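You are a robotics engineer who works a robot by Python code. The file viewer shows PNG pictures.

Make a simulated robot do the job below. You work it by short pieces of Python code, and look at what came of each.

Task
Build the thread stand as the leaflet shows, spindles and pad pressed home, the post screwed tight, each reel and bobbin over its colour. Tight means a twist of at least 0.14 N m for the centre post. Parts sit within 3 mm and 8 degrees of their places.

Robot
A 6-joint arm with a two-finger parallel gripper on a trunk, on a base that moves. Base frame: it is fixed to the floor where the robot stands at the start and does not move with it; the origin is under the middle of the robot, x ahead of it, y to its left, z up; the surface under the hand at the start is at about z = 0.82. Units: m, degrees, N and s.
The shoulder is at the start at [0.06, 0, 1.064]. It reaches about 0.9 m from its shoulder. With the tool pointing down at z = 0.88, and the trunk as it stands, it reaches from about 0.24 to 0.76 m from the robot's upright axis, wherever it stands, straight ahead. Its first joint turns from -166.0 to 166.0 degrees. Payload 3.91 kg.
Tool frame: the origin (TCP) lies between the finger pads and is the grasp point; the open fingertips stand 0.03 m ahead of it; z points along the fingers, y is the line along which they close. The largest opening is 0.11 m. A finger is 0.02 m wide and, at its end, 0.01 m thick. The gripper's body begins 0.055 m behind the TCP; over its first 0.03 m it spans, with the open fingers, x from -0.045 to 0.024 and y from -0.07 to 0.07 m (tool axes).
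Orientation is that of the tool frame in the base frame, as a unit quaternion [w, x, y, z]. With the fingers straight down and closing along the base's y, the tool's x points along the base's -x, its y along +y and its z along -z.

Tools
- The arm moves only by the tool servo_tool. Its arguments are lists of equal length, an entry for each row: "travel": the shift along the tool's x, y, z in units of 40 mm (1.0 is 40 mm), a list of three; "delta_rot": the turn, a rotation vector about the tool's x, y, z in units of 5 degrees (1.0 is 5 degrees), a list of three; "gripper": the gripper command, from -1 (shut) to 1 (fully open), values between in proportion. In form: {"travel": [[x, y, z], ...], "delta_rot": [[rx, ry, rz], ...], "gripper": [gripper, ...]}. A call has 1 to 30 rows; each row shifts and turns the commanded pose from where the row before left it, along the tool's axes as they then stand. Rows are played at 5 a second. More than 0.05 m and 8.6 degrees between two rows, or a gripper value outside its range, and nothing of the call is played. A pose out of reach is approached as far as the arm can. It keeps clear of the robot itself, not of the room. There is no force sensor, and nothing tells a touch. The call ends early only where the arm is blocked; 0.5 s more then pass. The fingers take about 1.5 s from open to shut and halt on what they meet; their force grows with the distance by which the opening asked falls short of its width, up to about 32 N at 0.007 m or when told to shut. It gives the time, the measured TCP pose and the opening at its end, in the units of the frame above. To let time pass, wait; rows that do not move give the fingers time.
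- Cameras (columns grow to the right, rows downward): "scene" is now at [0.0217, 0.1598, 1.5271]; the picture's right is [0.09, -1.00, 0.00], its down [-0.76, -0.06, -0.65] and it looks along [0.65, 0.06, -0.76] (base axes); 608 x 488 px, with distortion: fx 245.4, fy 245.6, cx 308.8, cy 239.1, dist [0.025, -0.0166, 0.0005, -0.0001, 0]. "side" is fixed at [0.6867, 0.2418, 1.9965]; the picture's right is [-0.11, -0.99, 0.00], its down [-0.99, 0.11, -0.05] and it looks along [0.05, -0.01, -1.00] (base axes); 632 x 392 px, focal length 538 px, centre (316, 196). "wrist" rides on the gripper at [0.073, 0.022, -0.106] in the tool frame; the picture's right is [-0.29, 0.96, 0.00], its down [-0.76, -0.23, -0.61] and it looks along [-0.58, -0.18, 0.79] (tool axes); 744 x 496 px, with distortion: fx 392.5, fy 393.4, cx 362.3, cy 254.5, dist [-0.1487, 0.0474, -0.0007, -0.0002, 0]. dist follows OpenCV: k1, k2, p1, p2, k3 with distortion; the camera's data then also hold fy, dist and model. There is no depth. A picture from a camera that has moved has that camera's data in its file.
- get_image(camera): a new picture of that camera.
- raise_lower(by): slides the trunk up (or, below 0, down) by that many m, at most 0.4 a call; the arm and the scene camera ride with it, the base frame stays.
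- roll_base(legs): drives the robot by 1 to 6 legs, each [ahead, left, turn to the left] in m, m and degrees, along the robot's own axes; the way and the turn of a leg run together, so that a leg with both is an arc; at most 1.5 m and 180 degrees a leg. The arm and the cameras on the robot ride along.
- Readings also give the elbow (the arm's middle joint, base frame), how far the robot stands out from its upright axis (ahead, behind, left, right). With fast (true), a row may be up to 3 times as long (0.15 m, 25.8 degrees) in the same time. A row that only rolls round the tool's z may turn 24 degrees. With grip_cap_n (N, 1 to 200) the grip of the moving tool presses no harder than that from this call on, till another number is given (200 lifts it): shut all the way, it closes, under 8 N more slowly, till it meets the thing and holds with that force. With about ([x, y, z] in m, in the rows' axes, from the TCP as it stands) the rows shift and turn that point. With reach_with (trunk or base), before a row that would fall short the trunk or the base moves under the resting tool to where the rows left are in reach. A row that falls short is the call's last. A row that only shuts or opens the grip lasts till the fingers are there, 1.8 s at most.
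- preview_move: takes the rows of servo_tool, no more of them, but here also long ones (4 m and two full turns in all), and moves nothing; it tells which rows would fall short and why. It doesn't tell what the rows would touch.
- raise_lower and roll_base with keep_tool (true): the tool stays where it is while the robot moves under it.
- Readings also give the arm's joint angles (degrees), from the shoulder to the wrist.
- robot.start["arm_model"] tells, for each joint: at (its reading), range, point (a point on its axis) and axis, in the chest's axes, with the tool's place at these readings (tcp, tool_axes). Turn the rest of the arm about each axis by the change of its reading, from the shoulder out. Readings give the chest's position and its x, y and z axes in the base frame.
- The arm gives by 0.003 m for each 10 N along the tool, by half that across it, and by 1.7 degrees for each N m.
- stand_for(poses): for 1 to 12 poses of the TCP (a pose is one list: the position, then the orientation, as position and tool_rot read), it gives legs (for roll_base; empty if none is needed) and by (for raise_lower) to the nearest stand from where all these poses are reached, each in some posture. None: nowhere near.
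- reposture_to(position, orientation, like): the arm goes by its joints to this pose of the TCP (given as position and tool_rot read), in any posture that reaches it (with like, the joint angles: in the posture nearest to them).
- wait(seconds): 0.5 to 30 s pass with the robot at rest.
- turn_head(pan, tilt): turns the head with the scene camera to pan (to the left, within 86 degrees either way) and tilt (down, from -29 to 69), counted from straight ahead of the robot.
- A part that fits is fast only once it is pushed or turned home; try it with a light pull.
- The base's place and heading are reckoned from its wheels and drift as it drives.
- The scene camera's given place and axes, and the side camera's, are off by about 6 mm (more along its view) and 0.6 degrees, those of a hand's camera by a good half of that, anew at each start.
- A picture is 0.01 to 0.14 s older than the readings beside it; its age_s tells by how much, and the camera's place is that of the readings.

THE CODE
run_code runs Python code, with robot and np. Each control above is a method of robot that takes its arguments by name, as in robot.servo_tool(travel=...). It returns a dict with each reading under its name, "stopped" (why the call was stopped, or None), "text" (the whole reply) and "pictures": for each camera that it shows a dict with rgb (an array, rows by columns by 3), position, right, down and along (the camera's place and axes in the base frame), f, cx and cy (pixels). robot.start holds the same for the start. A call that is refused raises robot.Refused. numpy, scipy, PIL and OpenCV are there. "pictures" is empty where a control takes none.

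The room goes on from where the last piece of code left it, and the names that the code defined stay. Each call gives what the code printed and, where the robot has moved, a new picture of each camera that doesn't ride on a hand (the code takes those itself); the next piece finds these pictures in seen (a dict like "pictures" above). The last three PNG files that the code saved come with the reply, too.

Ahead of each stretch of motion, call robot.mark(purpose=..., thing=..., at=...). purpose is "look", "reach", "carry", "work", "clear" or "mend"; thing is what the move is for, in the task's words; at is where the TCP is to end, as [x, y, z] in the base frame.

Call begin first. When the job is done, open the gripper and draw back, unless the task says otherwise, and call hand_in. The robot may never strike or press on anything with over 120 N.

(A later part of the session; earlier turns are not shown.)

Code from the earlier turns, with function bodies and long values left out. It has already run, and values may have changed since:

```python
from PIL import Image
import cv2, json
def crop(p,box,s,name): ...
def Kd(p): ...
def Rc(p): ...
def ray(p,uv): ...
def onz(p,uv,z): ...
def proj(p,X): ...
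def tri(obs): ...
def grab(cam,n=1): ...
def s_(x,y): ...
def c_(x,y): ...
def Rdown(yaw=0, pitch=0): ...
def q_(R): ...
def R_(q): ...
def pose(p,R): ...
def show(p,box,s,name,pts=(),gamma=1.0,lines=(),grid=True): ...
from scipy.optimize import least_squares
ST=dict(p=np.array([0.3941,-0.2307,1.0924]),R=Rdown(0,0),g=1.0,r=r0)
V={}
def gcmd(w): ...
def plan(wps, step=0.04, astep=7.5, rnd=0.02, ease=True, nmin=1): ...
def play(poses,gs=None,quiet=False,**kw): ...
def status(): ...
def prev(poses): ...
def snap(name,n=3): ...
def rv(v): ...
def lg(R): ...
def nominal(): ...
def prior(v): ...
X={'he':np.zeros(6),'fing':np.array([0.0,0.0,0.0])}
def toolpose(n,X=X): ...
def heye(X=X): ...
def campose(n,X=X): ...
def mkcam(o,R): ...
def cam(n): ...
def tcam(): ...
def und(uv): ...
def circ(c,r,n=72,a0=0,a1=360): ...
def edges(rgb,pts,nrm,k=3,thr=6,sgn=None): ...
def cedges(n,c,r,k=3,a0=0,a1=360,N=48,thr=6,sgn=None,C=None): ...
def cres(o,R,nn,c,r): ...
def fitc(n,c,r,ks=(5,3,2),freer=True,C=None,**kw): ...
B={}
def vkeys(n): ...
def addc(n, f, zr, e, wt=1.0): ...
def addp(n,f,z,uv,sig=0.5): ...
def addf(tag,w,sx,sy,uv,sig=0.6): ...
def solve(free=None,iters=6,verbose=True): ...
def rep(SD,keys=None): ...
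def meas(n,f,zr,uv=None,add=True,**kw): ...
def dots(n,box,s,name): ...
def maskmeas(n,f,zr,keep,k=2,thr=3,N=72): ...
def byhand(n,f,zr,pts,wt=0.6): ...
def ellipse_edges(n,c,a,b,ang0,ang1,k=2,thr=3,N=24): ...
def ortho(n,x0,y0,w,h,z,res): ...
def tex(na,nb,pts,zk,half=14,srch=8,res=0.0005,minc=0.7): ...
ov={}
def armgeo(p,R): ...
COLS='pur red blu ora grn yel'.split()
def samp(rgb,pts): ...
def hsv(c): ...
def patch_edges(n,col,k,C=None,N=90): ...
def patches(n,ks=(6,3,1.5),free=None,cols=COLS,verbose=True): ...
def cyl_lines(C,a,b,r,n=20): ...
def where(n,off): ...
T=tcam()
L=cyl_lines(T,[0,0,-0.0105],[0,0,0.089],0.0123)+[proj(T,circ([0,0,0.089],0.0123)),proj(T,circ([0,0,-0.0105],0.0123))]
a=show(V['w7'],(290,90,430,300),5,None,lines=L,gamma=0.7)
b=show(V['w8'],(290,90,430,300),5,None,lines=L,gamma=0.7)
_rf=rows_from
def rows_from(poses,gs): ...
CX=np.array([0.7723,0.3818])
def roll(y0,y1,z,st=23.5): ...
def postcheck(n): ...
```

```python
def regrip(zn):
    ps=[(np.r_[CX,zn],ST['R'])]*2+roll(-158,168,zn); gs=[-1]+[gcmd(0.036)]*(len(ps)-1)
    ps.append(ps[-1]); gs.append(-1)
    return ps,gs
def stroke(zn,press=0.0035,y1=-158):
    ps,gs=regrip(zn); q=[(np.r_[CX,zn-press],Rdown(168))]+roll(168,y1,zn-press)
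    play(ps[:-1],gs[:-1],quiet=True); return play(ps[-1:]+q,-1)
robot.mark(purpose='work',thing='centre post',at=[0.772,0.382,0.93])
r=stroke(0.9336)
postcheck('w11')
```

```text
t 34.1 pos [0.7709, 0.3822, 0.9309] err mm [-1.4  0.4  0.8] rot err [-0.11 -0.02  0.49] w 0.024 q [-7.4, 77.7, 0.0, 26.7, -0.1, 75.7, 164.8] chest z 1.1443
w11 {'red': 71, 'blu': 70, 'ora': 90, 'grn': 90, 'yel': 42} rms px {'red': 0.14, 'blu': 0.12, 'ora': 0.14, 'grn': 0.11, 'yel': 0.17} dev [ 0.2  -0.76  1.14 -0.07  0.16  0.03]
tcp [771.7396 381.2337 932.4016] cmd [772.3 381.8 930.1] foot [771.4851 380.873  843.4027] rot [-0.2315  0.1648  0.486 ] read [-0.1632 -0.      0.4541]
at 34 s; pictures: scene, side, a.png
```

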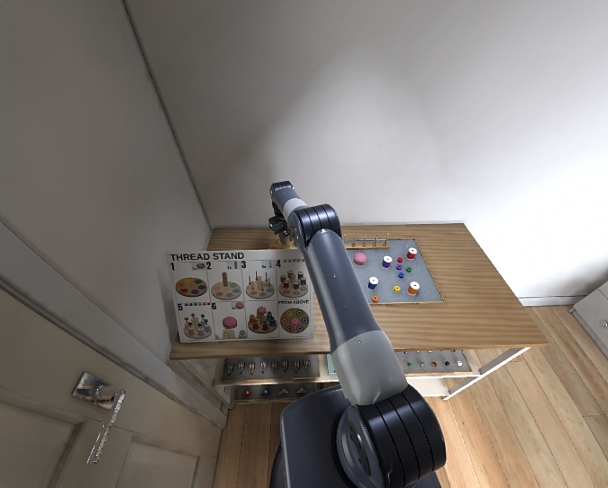

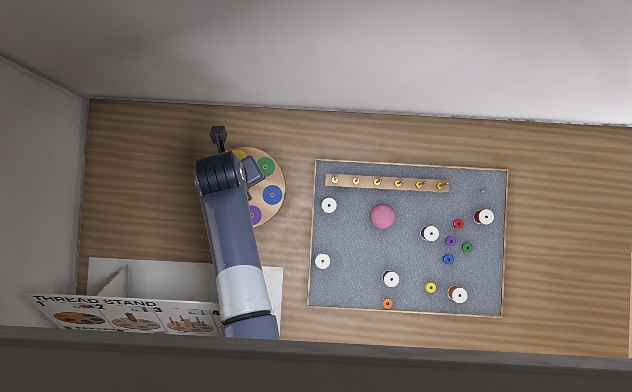

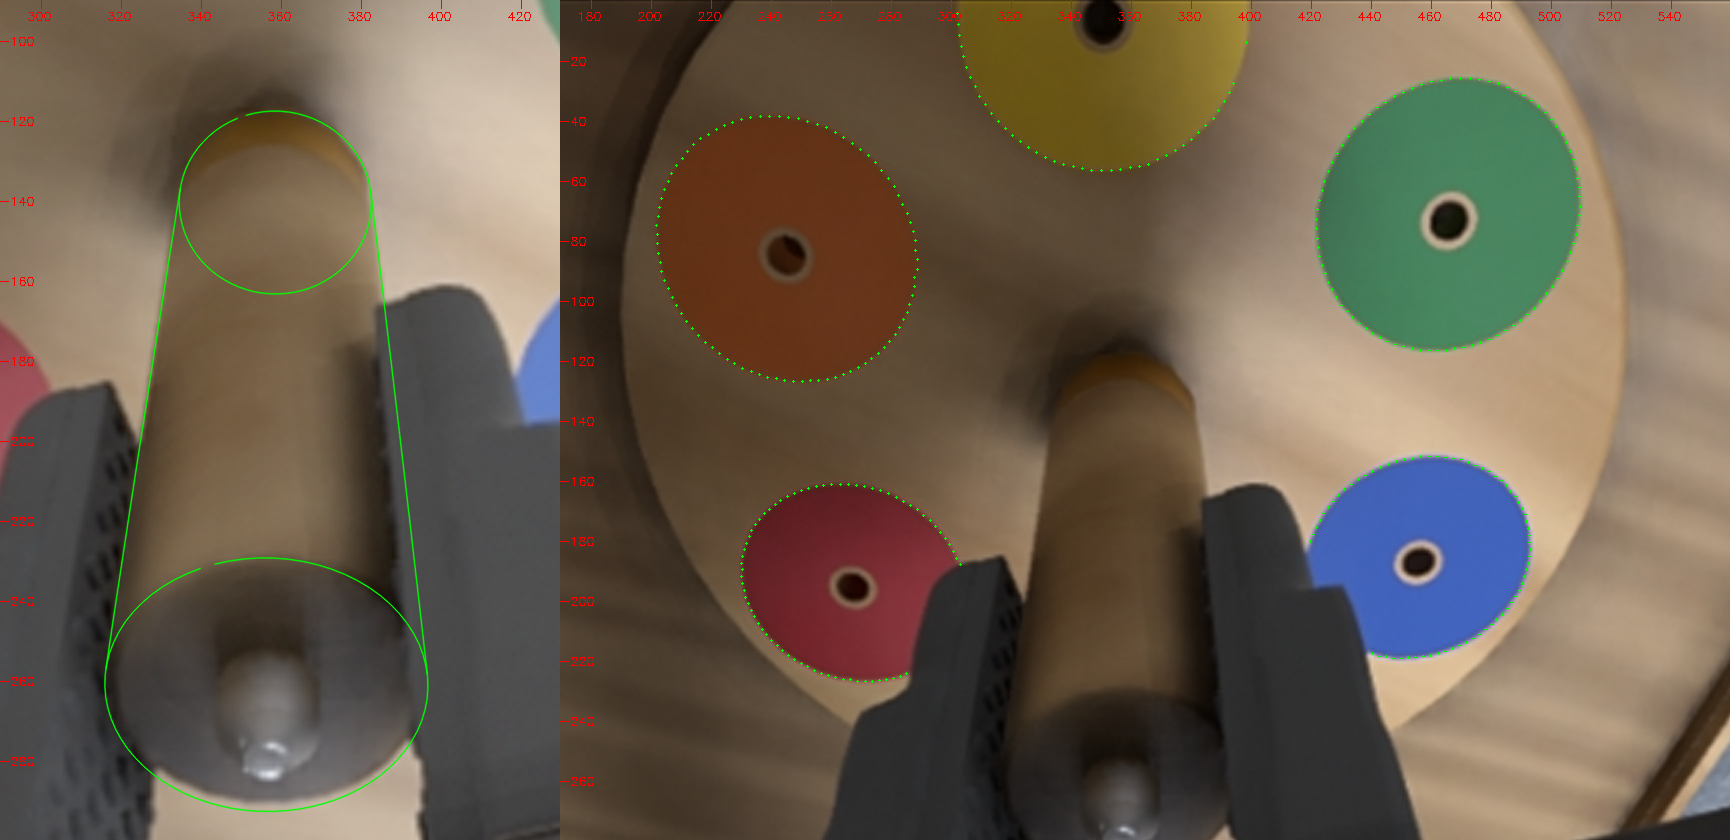

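```python
SD=solve(); rep(SD,['he','fing','hex','zr_patch','z_floor','zr_post','zr_pbot'])
def posttop(n):
    e=ellipse_edges(n,(356.3,259.5),40,31,65,115,k=4,thr=3,N=15); T=tcam(); o,R=heye()
    nn=und(e); s=least_squares(lambda x:cres(o,R,nn,np.r_[0,0,x[0]*1e-3],X['zr_post'][1]*1e-3),[-10.],loss='cauchy',f_scale=0.5)
    return s.x[0],len(e)
for n in ['w4','w5','w7','w8','w9','w10','w11']:
    z,k=posttop(n); tz=toolpose(n)[0][2]*1e3; print(n,round(z,2),k,'tcp',round(tz,2),'top',round(tz-z,2),'gap',round(tz-z-(X['zr_post'][0]-X['z_floor'][0])-X['zr_patch'][0],2),'yaw lag',np.round(np.degrees(lg(toolpose(n)[1]@V[n]['cR'].T)),2))
tp,tR=toolpose('w3'); print('post in tool at w3',[tR.T@(np.r_[X['post'],z]*1e-3-tp)*1e3 for z in (X['zr_post'][0],X['z_floor'][0])])
```

```text
cost 803.5 worst [(8.4, 'w5|s2|zr_col'), (7.1, 'w4|s3|zr_col'), (5.6, 'w5|s4|zr_col'), (5.4, 'w1|s5|zr_col'), (5.3, 'w1|s3|zr_col'), (5.1, 'w5|s5|zr_col')]
he [-1.53  1.63  1.76 -0.11 -0.1   0.12] +- [0.24 0.17 0.63 0.04 0.04 0.08]
fing [-0.33  0.81  0.02] +- [0.09 0.13 0.49]
hex [771.16 381.39  62.03   8.25] +- [0.23 0.24 0.14 0.09]
zr_patch [838.8   21.39] +- [0.73 0.05]
z_floor [825.95] +- [0.95]
zr_post [925.61  12.33] +- [0.88 0.05]
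zr_pbot [826.28  12.22] +- [0.99 0.1 ]
w4 -9.72 15 tcp 973.99 top 983.71 gap 45.24 yaw lag [ 0.02  0.09 -0.2 ]
w5 -9.72 15 tcp 1054.18 top 1063.9 gap 125.43 yaw lag [-0.05  0.07  0.05]
w7 -9.71 15 tcp 950.32 top 960.03 gap 21.56 yaw lag [-0.14  0.1   0.2 ]
w8 -9.71 15 tcp 933.59 top 943.3 gap 4.83 yaw lag [-0.08  0.06  0.12]
w9 -9.67 15 tcp 933.25 top 942.92 gap 4.45 yaw lag [-0.27  0.15  0.16]
w10 -10.01 15 tcp 932.27 top 942.28 gap 3.81 yaw lag [-0.21  0.09  0.31]
w11 -9.47 15 tcp 931.86 top 941.33 gap 2.86 yaw lag [-0.2   0.11  0.49]
post in tool at w3 [array([ 0.2185,  0.5461, -9.9556]), array([-0.4573,  0.2435, 89.7078])]
at 34 s; pictures: none, as the robot has not moved
```

```python
def gap(n):
    z,k=posttop(n); tz=toolpose(n)[0][2]*1e3; print(n,round(z,2),k,'tcp',round(tz,2),'top',round(tz-z,2),'gap',round(tz-z-(X['zr_post'][0]-X['z_floor'][0])-X['zr_patch'][0],2),'yaw lag',np.round(np.degrees(lg(toolpose(n)[1]@V[n]['cR'].T)),2))
r=stroke(0.9328)
postcheck('w12'); gap('w12')
```

```text
t 42.1 pos [0.772, 0.3815, 0.9309] err mm [-0.3 -0.3  1.6] rot err [0.   0.   0.26] w 0.0243 q [-7.4, 77.8, 0.0, 26.9, -0.1, 75.3, 165.0] chest z 1.1443
w12 {'red': 69, 'blu': 70, 'ora': 90, 'grn': 90, 'yel': 42} rms px {'red': 0.14, 'blu': 0.09, 'ora': 0.12, 'grn': 0.1, 'yel': 0.11} dev [-0.42  0.17 -0.73 -0.05  0.07 -0.01]
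tcp [771.8908 381.5641 930.354 ] cmd [772.3 381.8 929.3] foot [771.8458 381.3829 841.3542] rot [-0.1166  0.0292  0.2002] read [-0.0675 -0.0376  0.2094]
w12 -10.13 15 tcp 930.35 top 940.49 gap 2.02 yaw lag [-0.12  0.03  0.2 ]
at 42 s; pictures: scene, side, a.png
```

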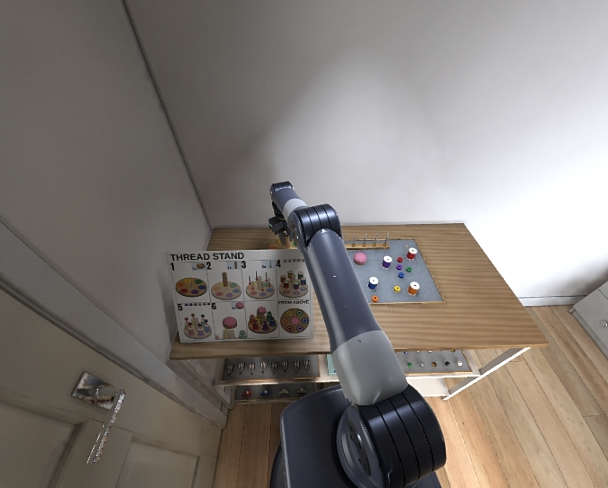

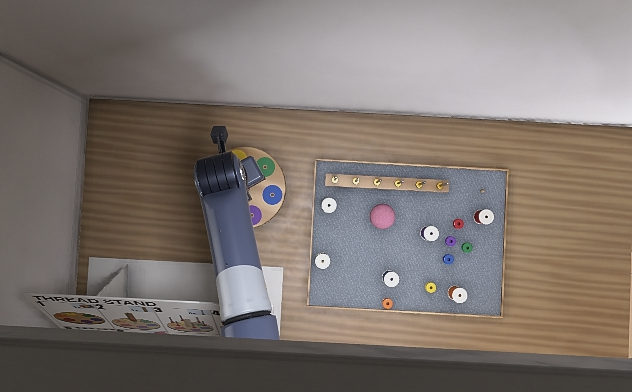

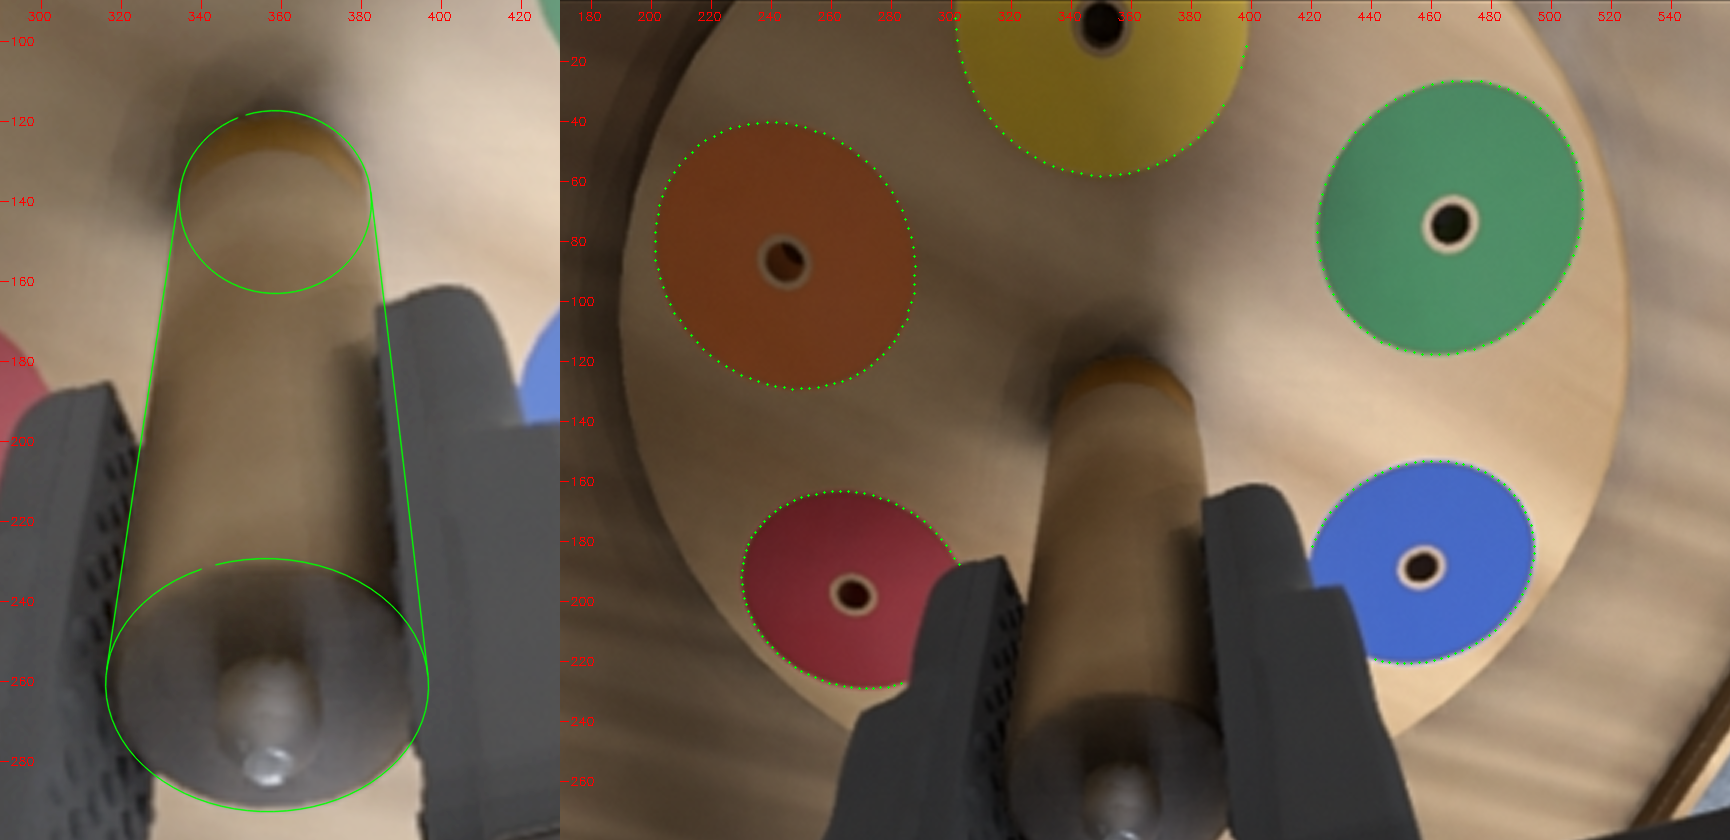

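```python
def gap2(n):
    o,R=campose(n); e=ellipse_edges(n,(356.3,259.5),40,31,65,115,k=4,thr=3,N=15); nn=und(e)
    s=least_squares(lambda x:cres(o,R,nn,np.r_[X['hex'][:2],x[0]]*1e-3,X['zr_post'][1]*1e-3),[940.],loss='cauchy',f_scale=0.5)
    return round(s.x[0]-(X['zr_post'][0]-X['z_floor'][0])-X['zr_patch'][0],2)
print([gap2(n) for n in ['w8','w9','w10','w11','w12']])
CX=np.array([0.7720,0.3817])
r=stroke(0.932,press=0.004)
postcheck('w13'); gap('w13'); print(gap2('w13'))
```

```text
[np.float64(4.66), np.float64(4.45), np.float64(3.61), np.float64(2.42), np.float64(1.24)]
t 50.3 pos [0.7701, 0.3814, 0.9296] err mm [-1.9 -0.3  1.6] rot err [-0.13  0.09  0.26] w 0.0241 q [-7.4, 77.7, 0.0, 27.2, 0.0, 75.1, 164.9] chest z 1.1443
w13 {'red': 71, 'blu': 70, 'ora': 90, 'grn': 90, 'yel': 40} rms px {'red': 0.12, 'blu': 0.14, 'ora': 0.14, 'grn': 0.11, 'yel': 0.12} dev [ 0.63  0.37  0.01  0.    0.06 -0.04]
tcp [770.7742 381.1265 928.9935] cmd [772.  381.7 928. ] foot [770.6157 380.9449 839.9939] rot [-0.1167  0.1023  0.2219] read [-0.1175  0.0398  0.266 ]
w13 -9.04 15 tcp 928.99 top 938.04 gap -0.43 yaw lag [-0.12  0.1   0.22]
0.02
at 50 s; pictures: scene, side, a.png
```

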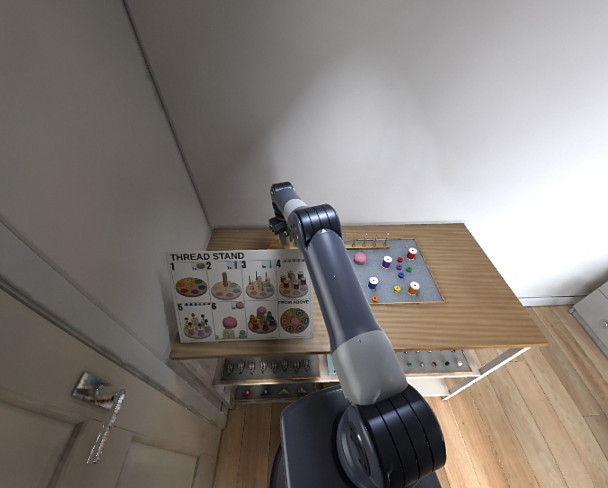

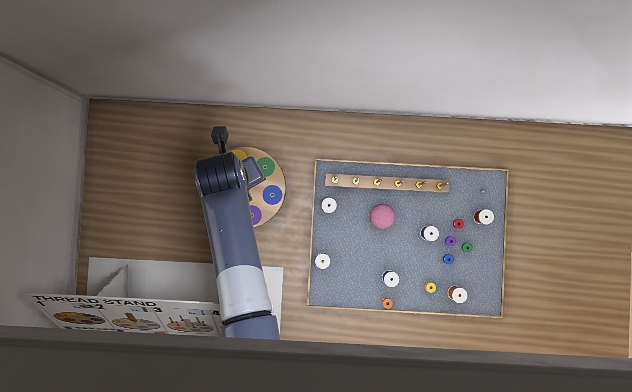

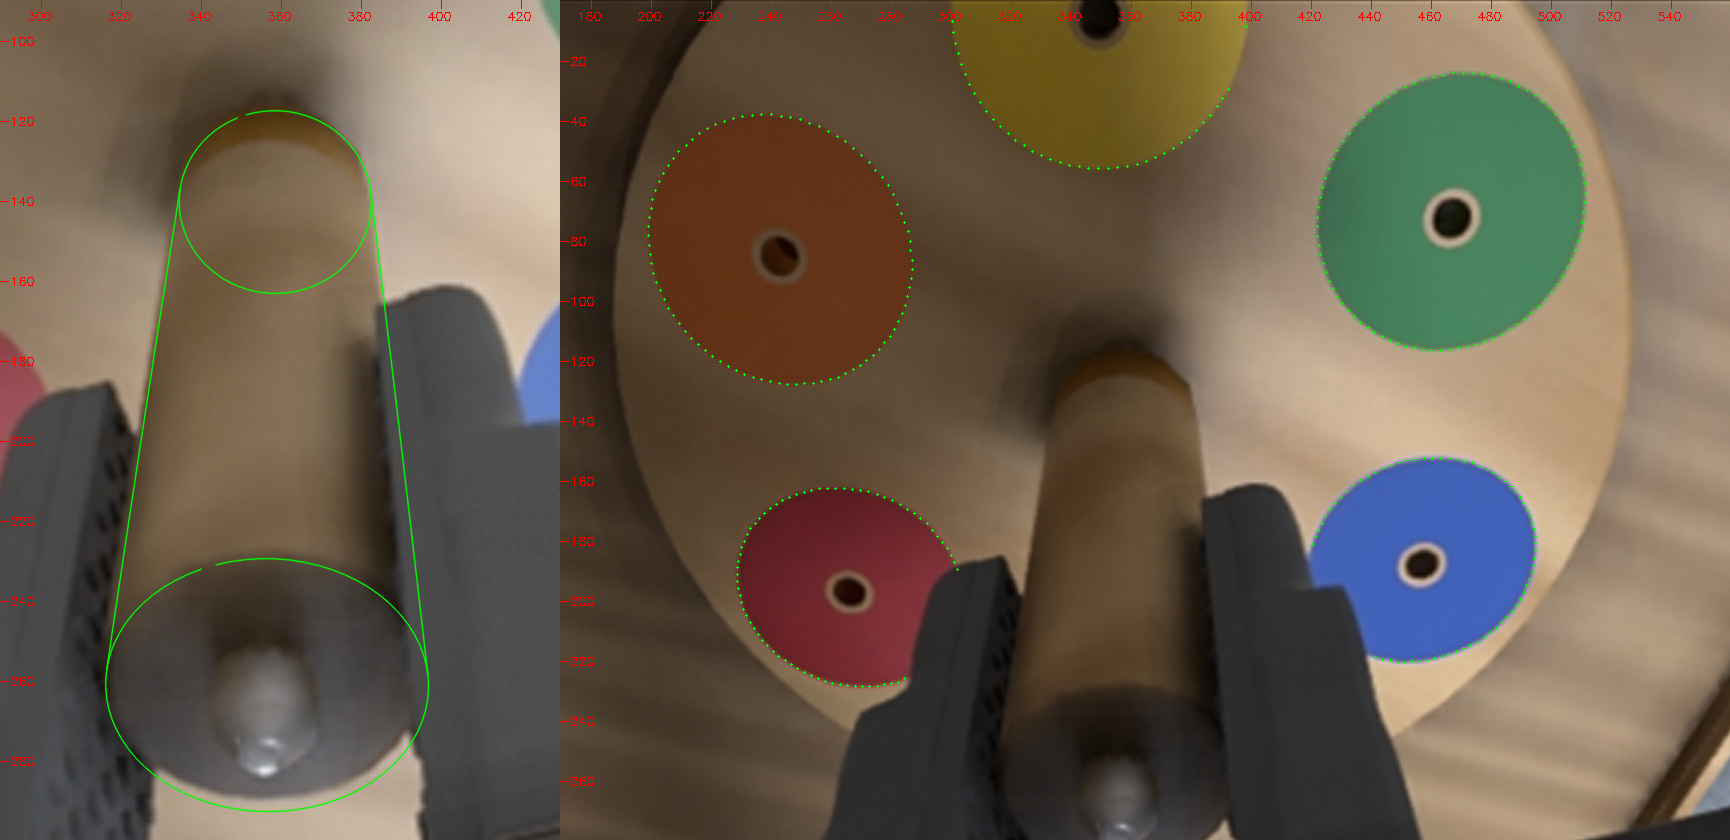

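```python
CX=np.array([0.7722,0.3818])
ps,gs=regrip(0.9305)
play(ps,gs,quiet=True)
snap('w14'); patches('w14'); print(gap2('w14')); gap('w14')
r=play([(np.r_[CX,0.926],Rdown(168))]+roll(168,128,0.926,14),-1)
def disc_turn(n):
    # pose of the tool relative to the disc with a loose prior, against the readings
    key='prior:'+n; vkeys(n); 
    for k in (12,6,3,1.5):
        ov[n]=[]
        for col in COLS:
            e=patch_edges(n,col,k); B.pop(f'{n}|h_{col}|zr_patch',None)
            if len(e)>=8: addc(n,'h_'+col,'zr_patch',e); ov[n].append(e)
        B[key]=(['v:'+n],lambda X,n=n:X['v:'+n]/np.array([5,5,.5,.1,.1,10]))
        solve(['v:'+n],verbose=False)
    print(n,'dev',np.round(X['v:'+n],2),'read lag',np.round(np.degrees(lg(V[n]['pR']@V[n]['cR'].T)),2),'vision lag',np.round(np.degrees(lg(toolpose(n)[1]@V[n]['cR'].T)),2),'tcp z',round(toolpose(n)[0][2]*1e3,2),'gap',gap2(n),[len(e) for e in ov[n]])
snap('w15'); disc_turn('w15')
def unwrap(n,z0=0.0,z1=0.088):
    a0=np.degrees(np.arctan2(heye()[0][1],heye()[0][0])); A,Z=np.meshgrid(np.radians(a0+np.arange(-60,60.1,0.5)),np.arange(z1,z0,-0.00025))
    uv=proj(tcam(),np.c_[0.0123*np.cos(A.ravel()),0.0123*np.sin(A.ravel()),Z.ravel()]).astype(np.float32).reshape(*A.shape,2)
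    g=cv2.remap(V[n]['rgb'].astype(np.float32).mean(2),uv[...,0],uv[...,1],cv2.INTER_CUBIC); g=np.log(g+3); g=cv2.GaussianBlur(g,(0,0),1)-cv2.GaussianBlur(g,(0,0),14)
    return np.clip(128+g*1500,0,255).astype(np.uint8)
Image.fromarray(np.hstack([unwrap(n) for n in('w13','w14','w15')])).resize((723*2,352*2)).save('b.png')
a=show(V['w14'],(220,0,500,300),3,None,gamma=0.7);b=dots('w15',(220,0,500,300),3,None);Image.fromarray(np.hstack([a,b])).save('a.png')
```

```text
w14 {'pur': 35, 'blu': 90, 'ora': 90, 'grn': 55, 'yel': 65} rms px {'pur': 0.09, 'blu': 0.11, 'ora': 0.1, 'grn': 0.11, 'yel': 0.14} dev [-0.09  0.61  0.   -0.04  0.1  -0.13]
0.16
w14 -9.51 15 tcp 929.67 top 939.17 gap 0.7 yaw lag [-0.27 -0.18  0.34]
t 56.2 pos [0.7711, 0.3807, 0.9304] err mm [-1.1 -1.1  4.4] rot err [-0.36 -0.21  0.3 ] w 0.0244 q [-7.4, 77.8, 0.0, 26.9, -0.2, 75.1, -121.1] chest z 1.1439
w15 dev [ 0.09  0.13 -0.06  0.02  0.08  0.07] read lag [-0.35 -0.16  0.34] vision lag [-0.32 -0.08  0.41] tcp z 929.49 gap -0.02 [90, 78, 41, 52, 90]
at 56 s; pictures: scene, side, b.png, a.png
```

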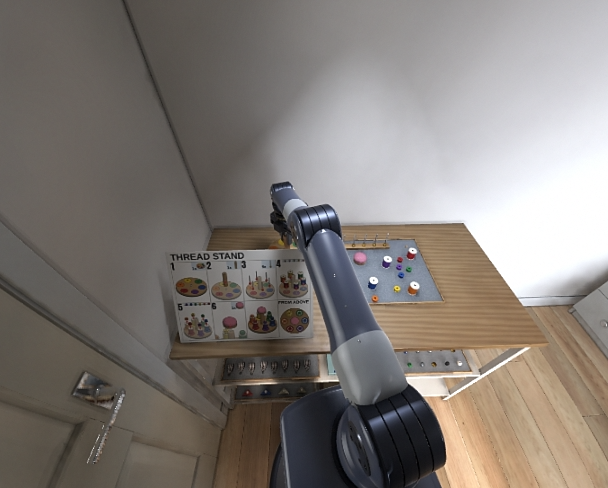

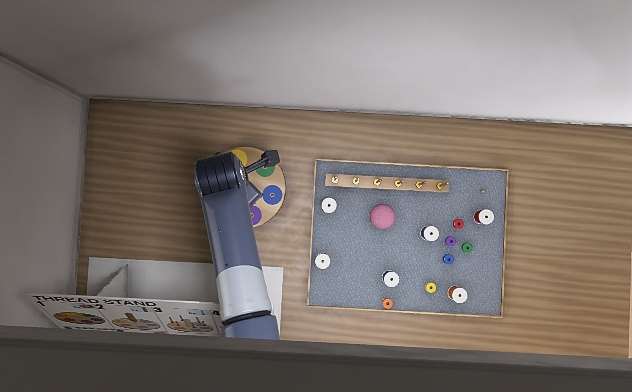

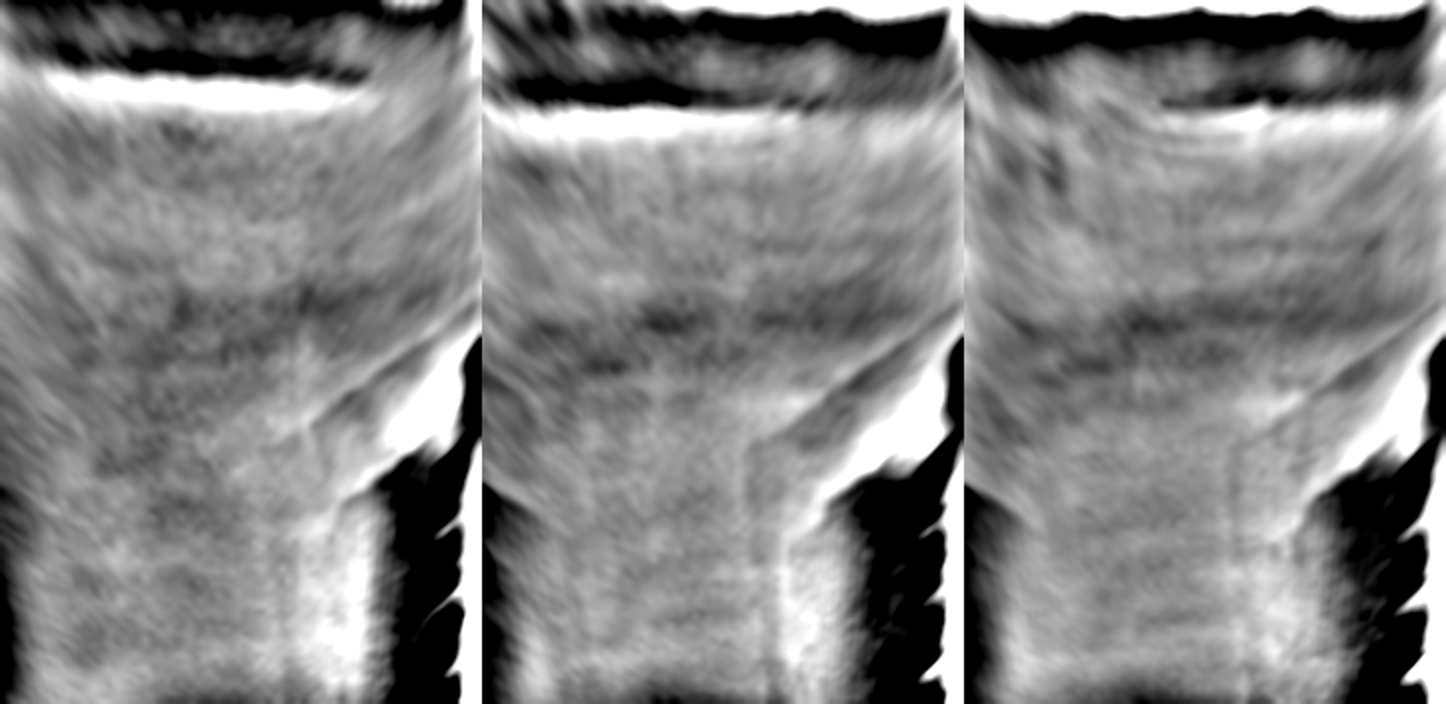

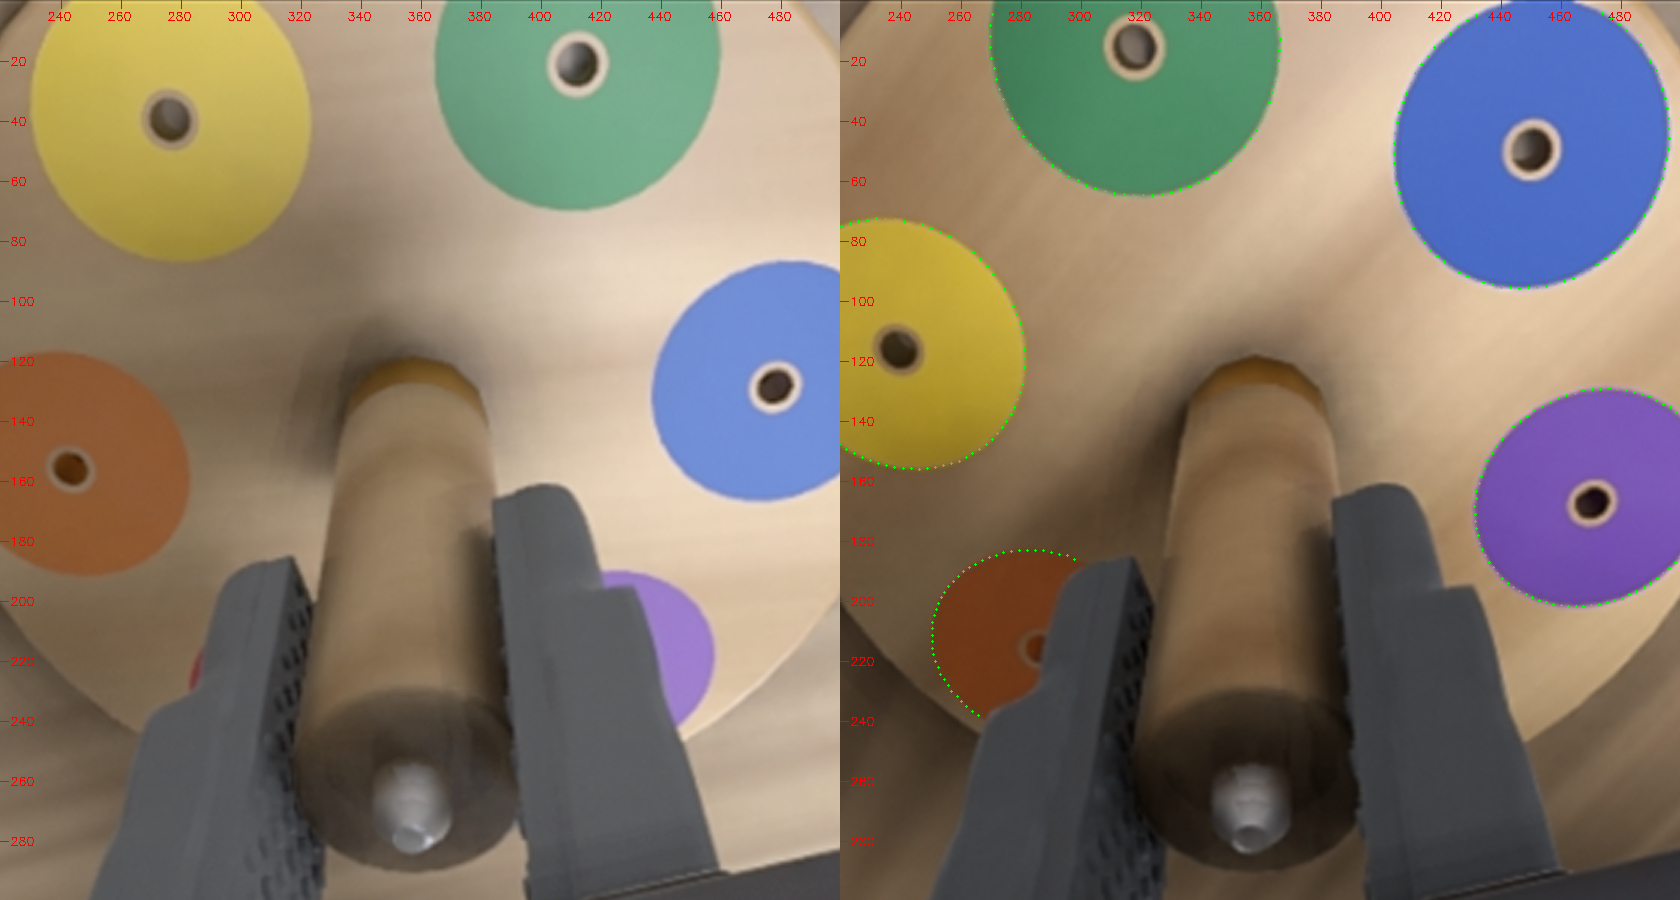

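```python
YAW=128; k=16; names=['w15']
while YAW>-120:
    r=play(roll(YAW,YAW-44,0.926,15),-1); YAW-=44
    n='w%d'%k; k+=1; snap(n); disc_turn(n); names.append(n)
    lag=np.degrees(lg(V[n]['pR']@V[n]['cR'].T))[2]; tz=toolpose(n)[0][2]*1e3
    if lag>0.62 or abs(X['v:'+n][5])>0.5 or tz<927.6: break
print(YAW,k)
Image.fromarray(np.hstack([unwrap(n) for n in names[-3:]])).resize((241*len(names[-3:])*2,352*2)).save('b.png')
a=show(V[names[-2]],(220,0,500,300),3,None,gamma=0.7);b=dots(names[-1],(220,0,500,300),3,None);Image.fromarray(np.hstack([a,b])).save('a.png')
```

```text
t 57.3 pos [0.7708, 0.3806, 0.9301] err mm [-1.4 -1.2  4.1] rot err [ 0.08 -0.09  0.25] w 0.0244 q [-7.4, 77.9, 0.0, 26.8, 0.0, 75.2, -77.1] chest z 1.1439
w16 dev [ 0.11  0.2  -0.43 -0.05  0.07  0.03] read lag [-0.01 -0.05  0.25] vision lag [-0.06  0.02  0.28] tcp z 929.27 gap -0.15 [90, 67, 48, 90, 71]
t 58.2 pos [0.771, 0.3815, 0.9279] err mm [-1.2 -0.3  1.9] rot err [-0.11 -0.04  0.6 ] w 0.0245 q [-7.4, 77.9, 0.0, 27.0, 0.0, 75.0, -33.5] chest z 1.1439
w17 dev [-0.36 -0.32  0.22  0.02  0.   -0.01] read lag [-0.1  -0.02  0.61] vision lag [-0.08 -0.02  0.59] tcp z 928.46 gap -0.12 [51, 90, 82, 45, 90]
t 59.2 pos [0.7719, 0.3812, 0.9255] err mm [-0.3 -0.6 -0.5] rot err [-0.11  0.12  0.56] w 0.0244 q [-7.4, 78.2, 0.0, 26.6, 0.0, 75.2, 10.5] chest z 1.1439
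w18 dev [-0.25 -0.13  0.04  0.01  0.04 -0.01] read lag [-0.06  0.1   0.56] vision lag [-0.05  0.14  0.55] tcp z 925.89 gap -3.23 [58, 60, 90, 90, 22, 8]
-4 19
at 59 s; pictures: scene, side, b.png, a.png
```

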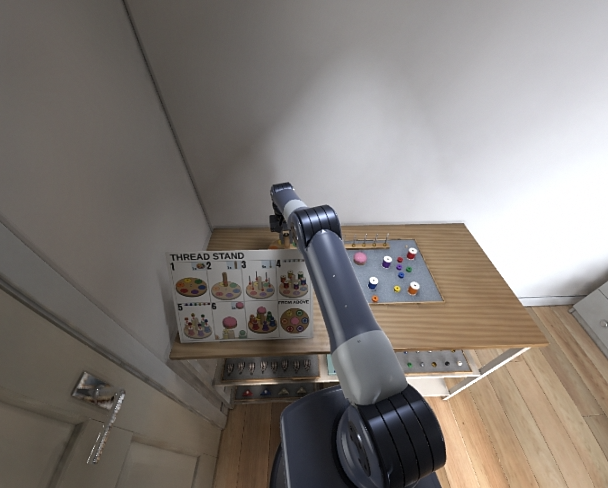

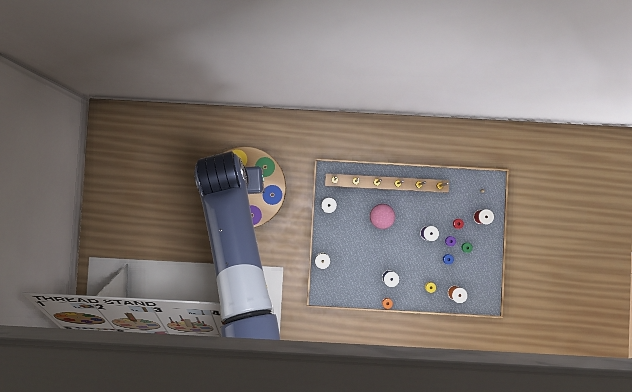

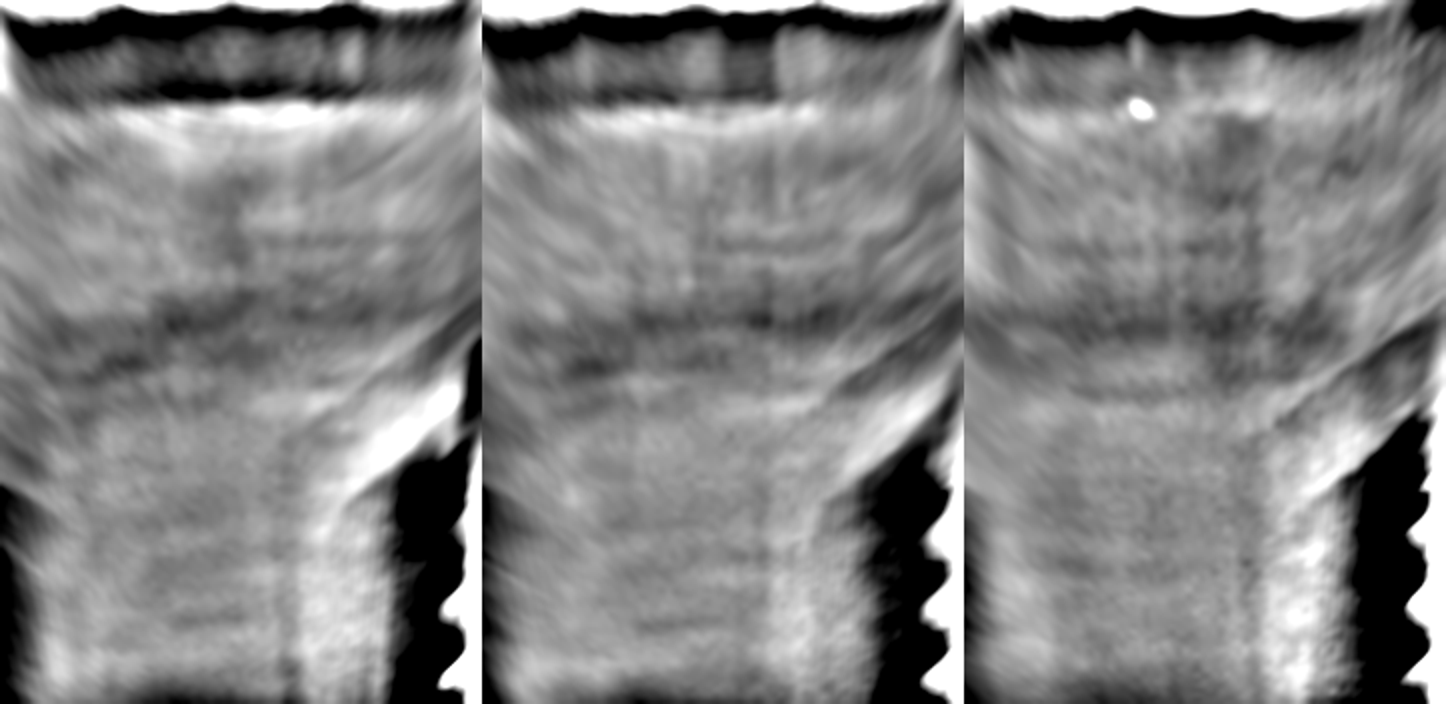

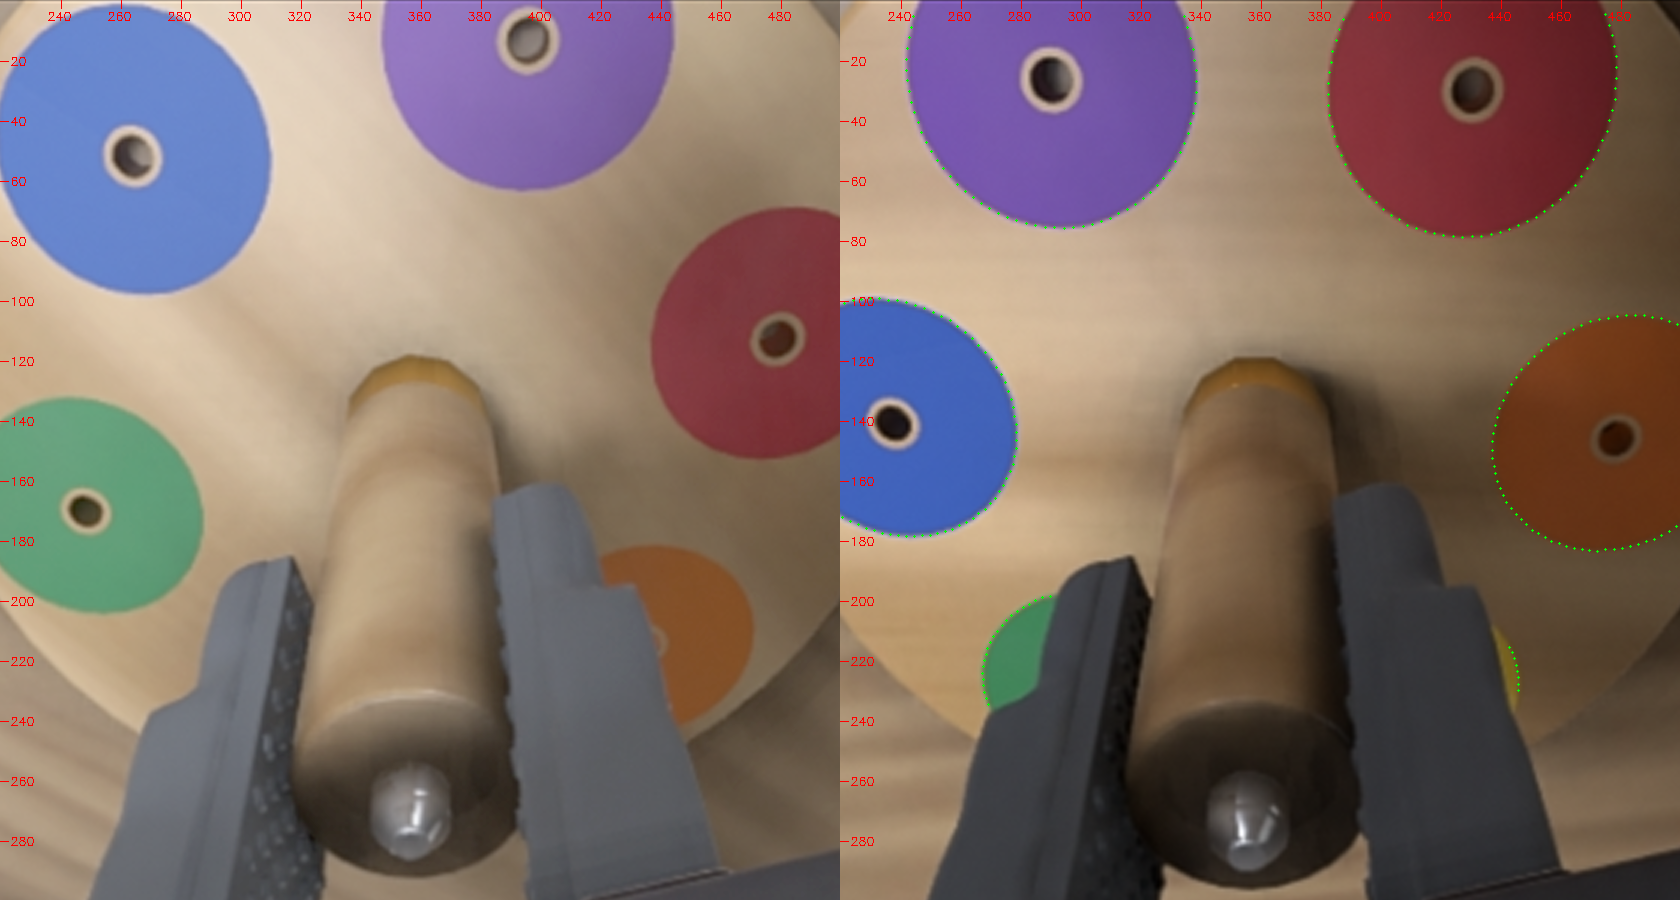

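```python
r=play([(np.r_[CX,0.926],Rdown(-4)),(np.r_[CX,0.922],Rdown(-4))]+roll(-4,-24,0.922,5),-1,grip_cap_n=30); YAW=-24
snap('w19'); disc_turn('w19')
Image.fromarray(np.hstack([unwrap(n) for n in ('w18','w19')])).resize((241*2*2,352*2)).save('b.png')
a=show(V['w18'],(220,0,500,300),3,None,gamma=0.7);b=dots('w19',(220,0,500,300),3,None);Image.fromarray(np.hstack([a,b])).save('a.png')
```

```text
t 60.8 pos [0.7718, 0.3807, 0.9247] err mm [-0.4 -1.1  2.7] rot err [-0.07 -0.34  0.82] w 0.024 q [-7.4, 78.1, 0.0, 27.2, -0.1, 74.4, 30.3] chest z 1.1439
w19 dev [-0.83  0.5  -0.28 -0.02  0.05  0.07] read lag [-0.06 -0.27  0.78] vision lag [-0.08 -0.22  0.85] tcp z 924.83 gap -4.16 [90, 48, 90, 90, 51]
at 61 s; pictures: scene, side, b.png, a.png
```

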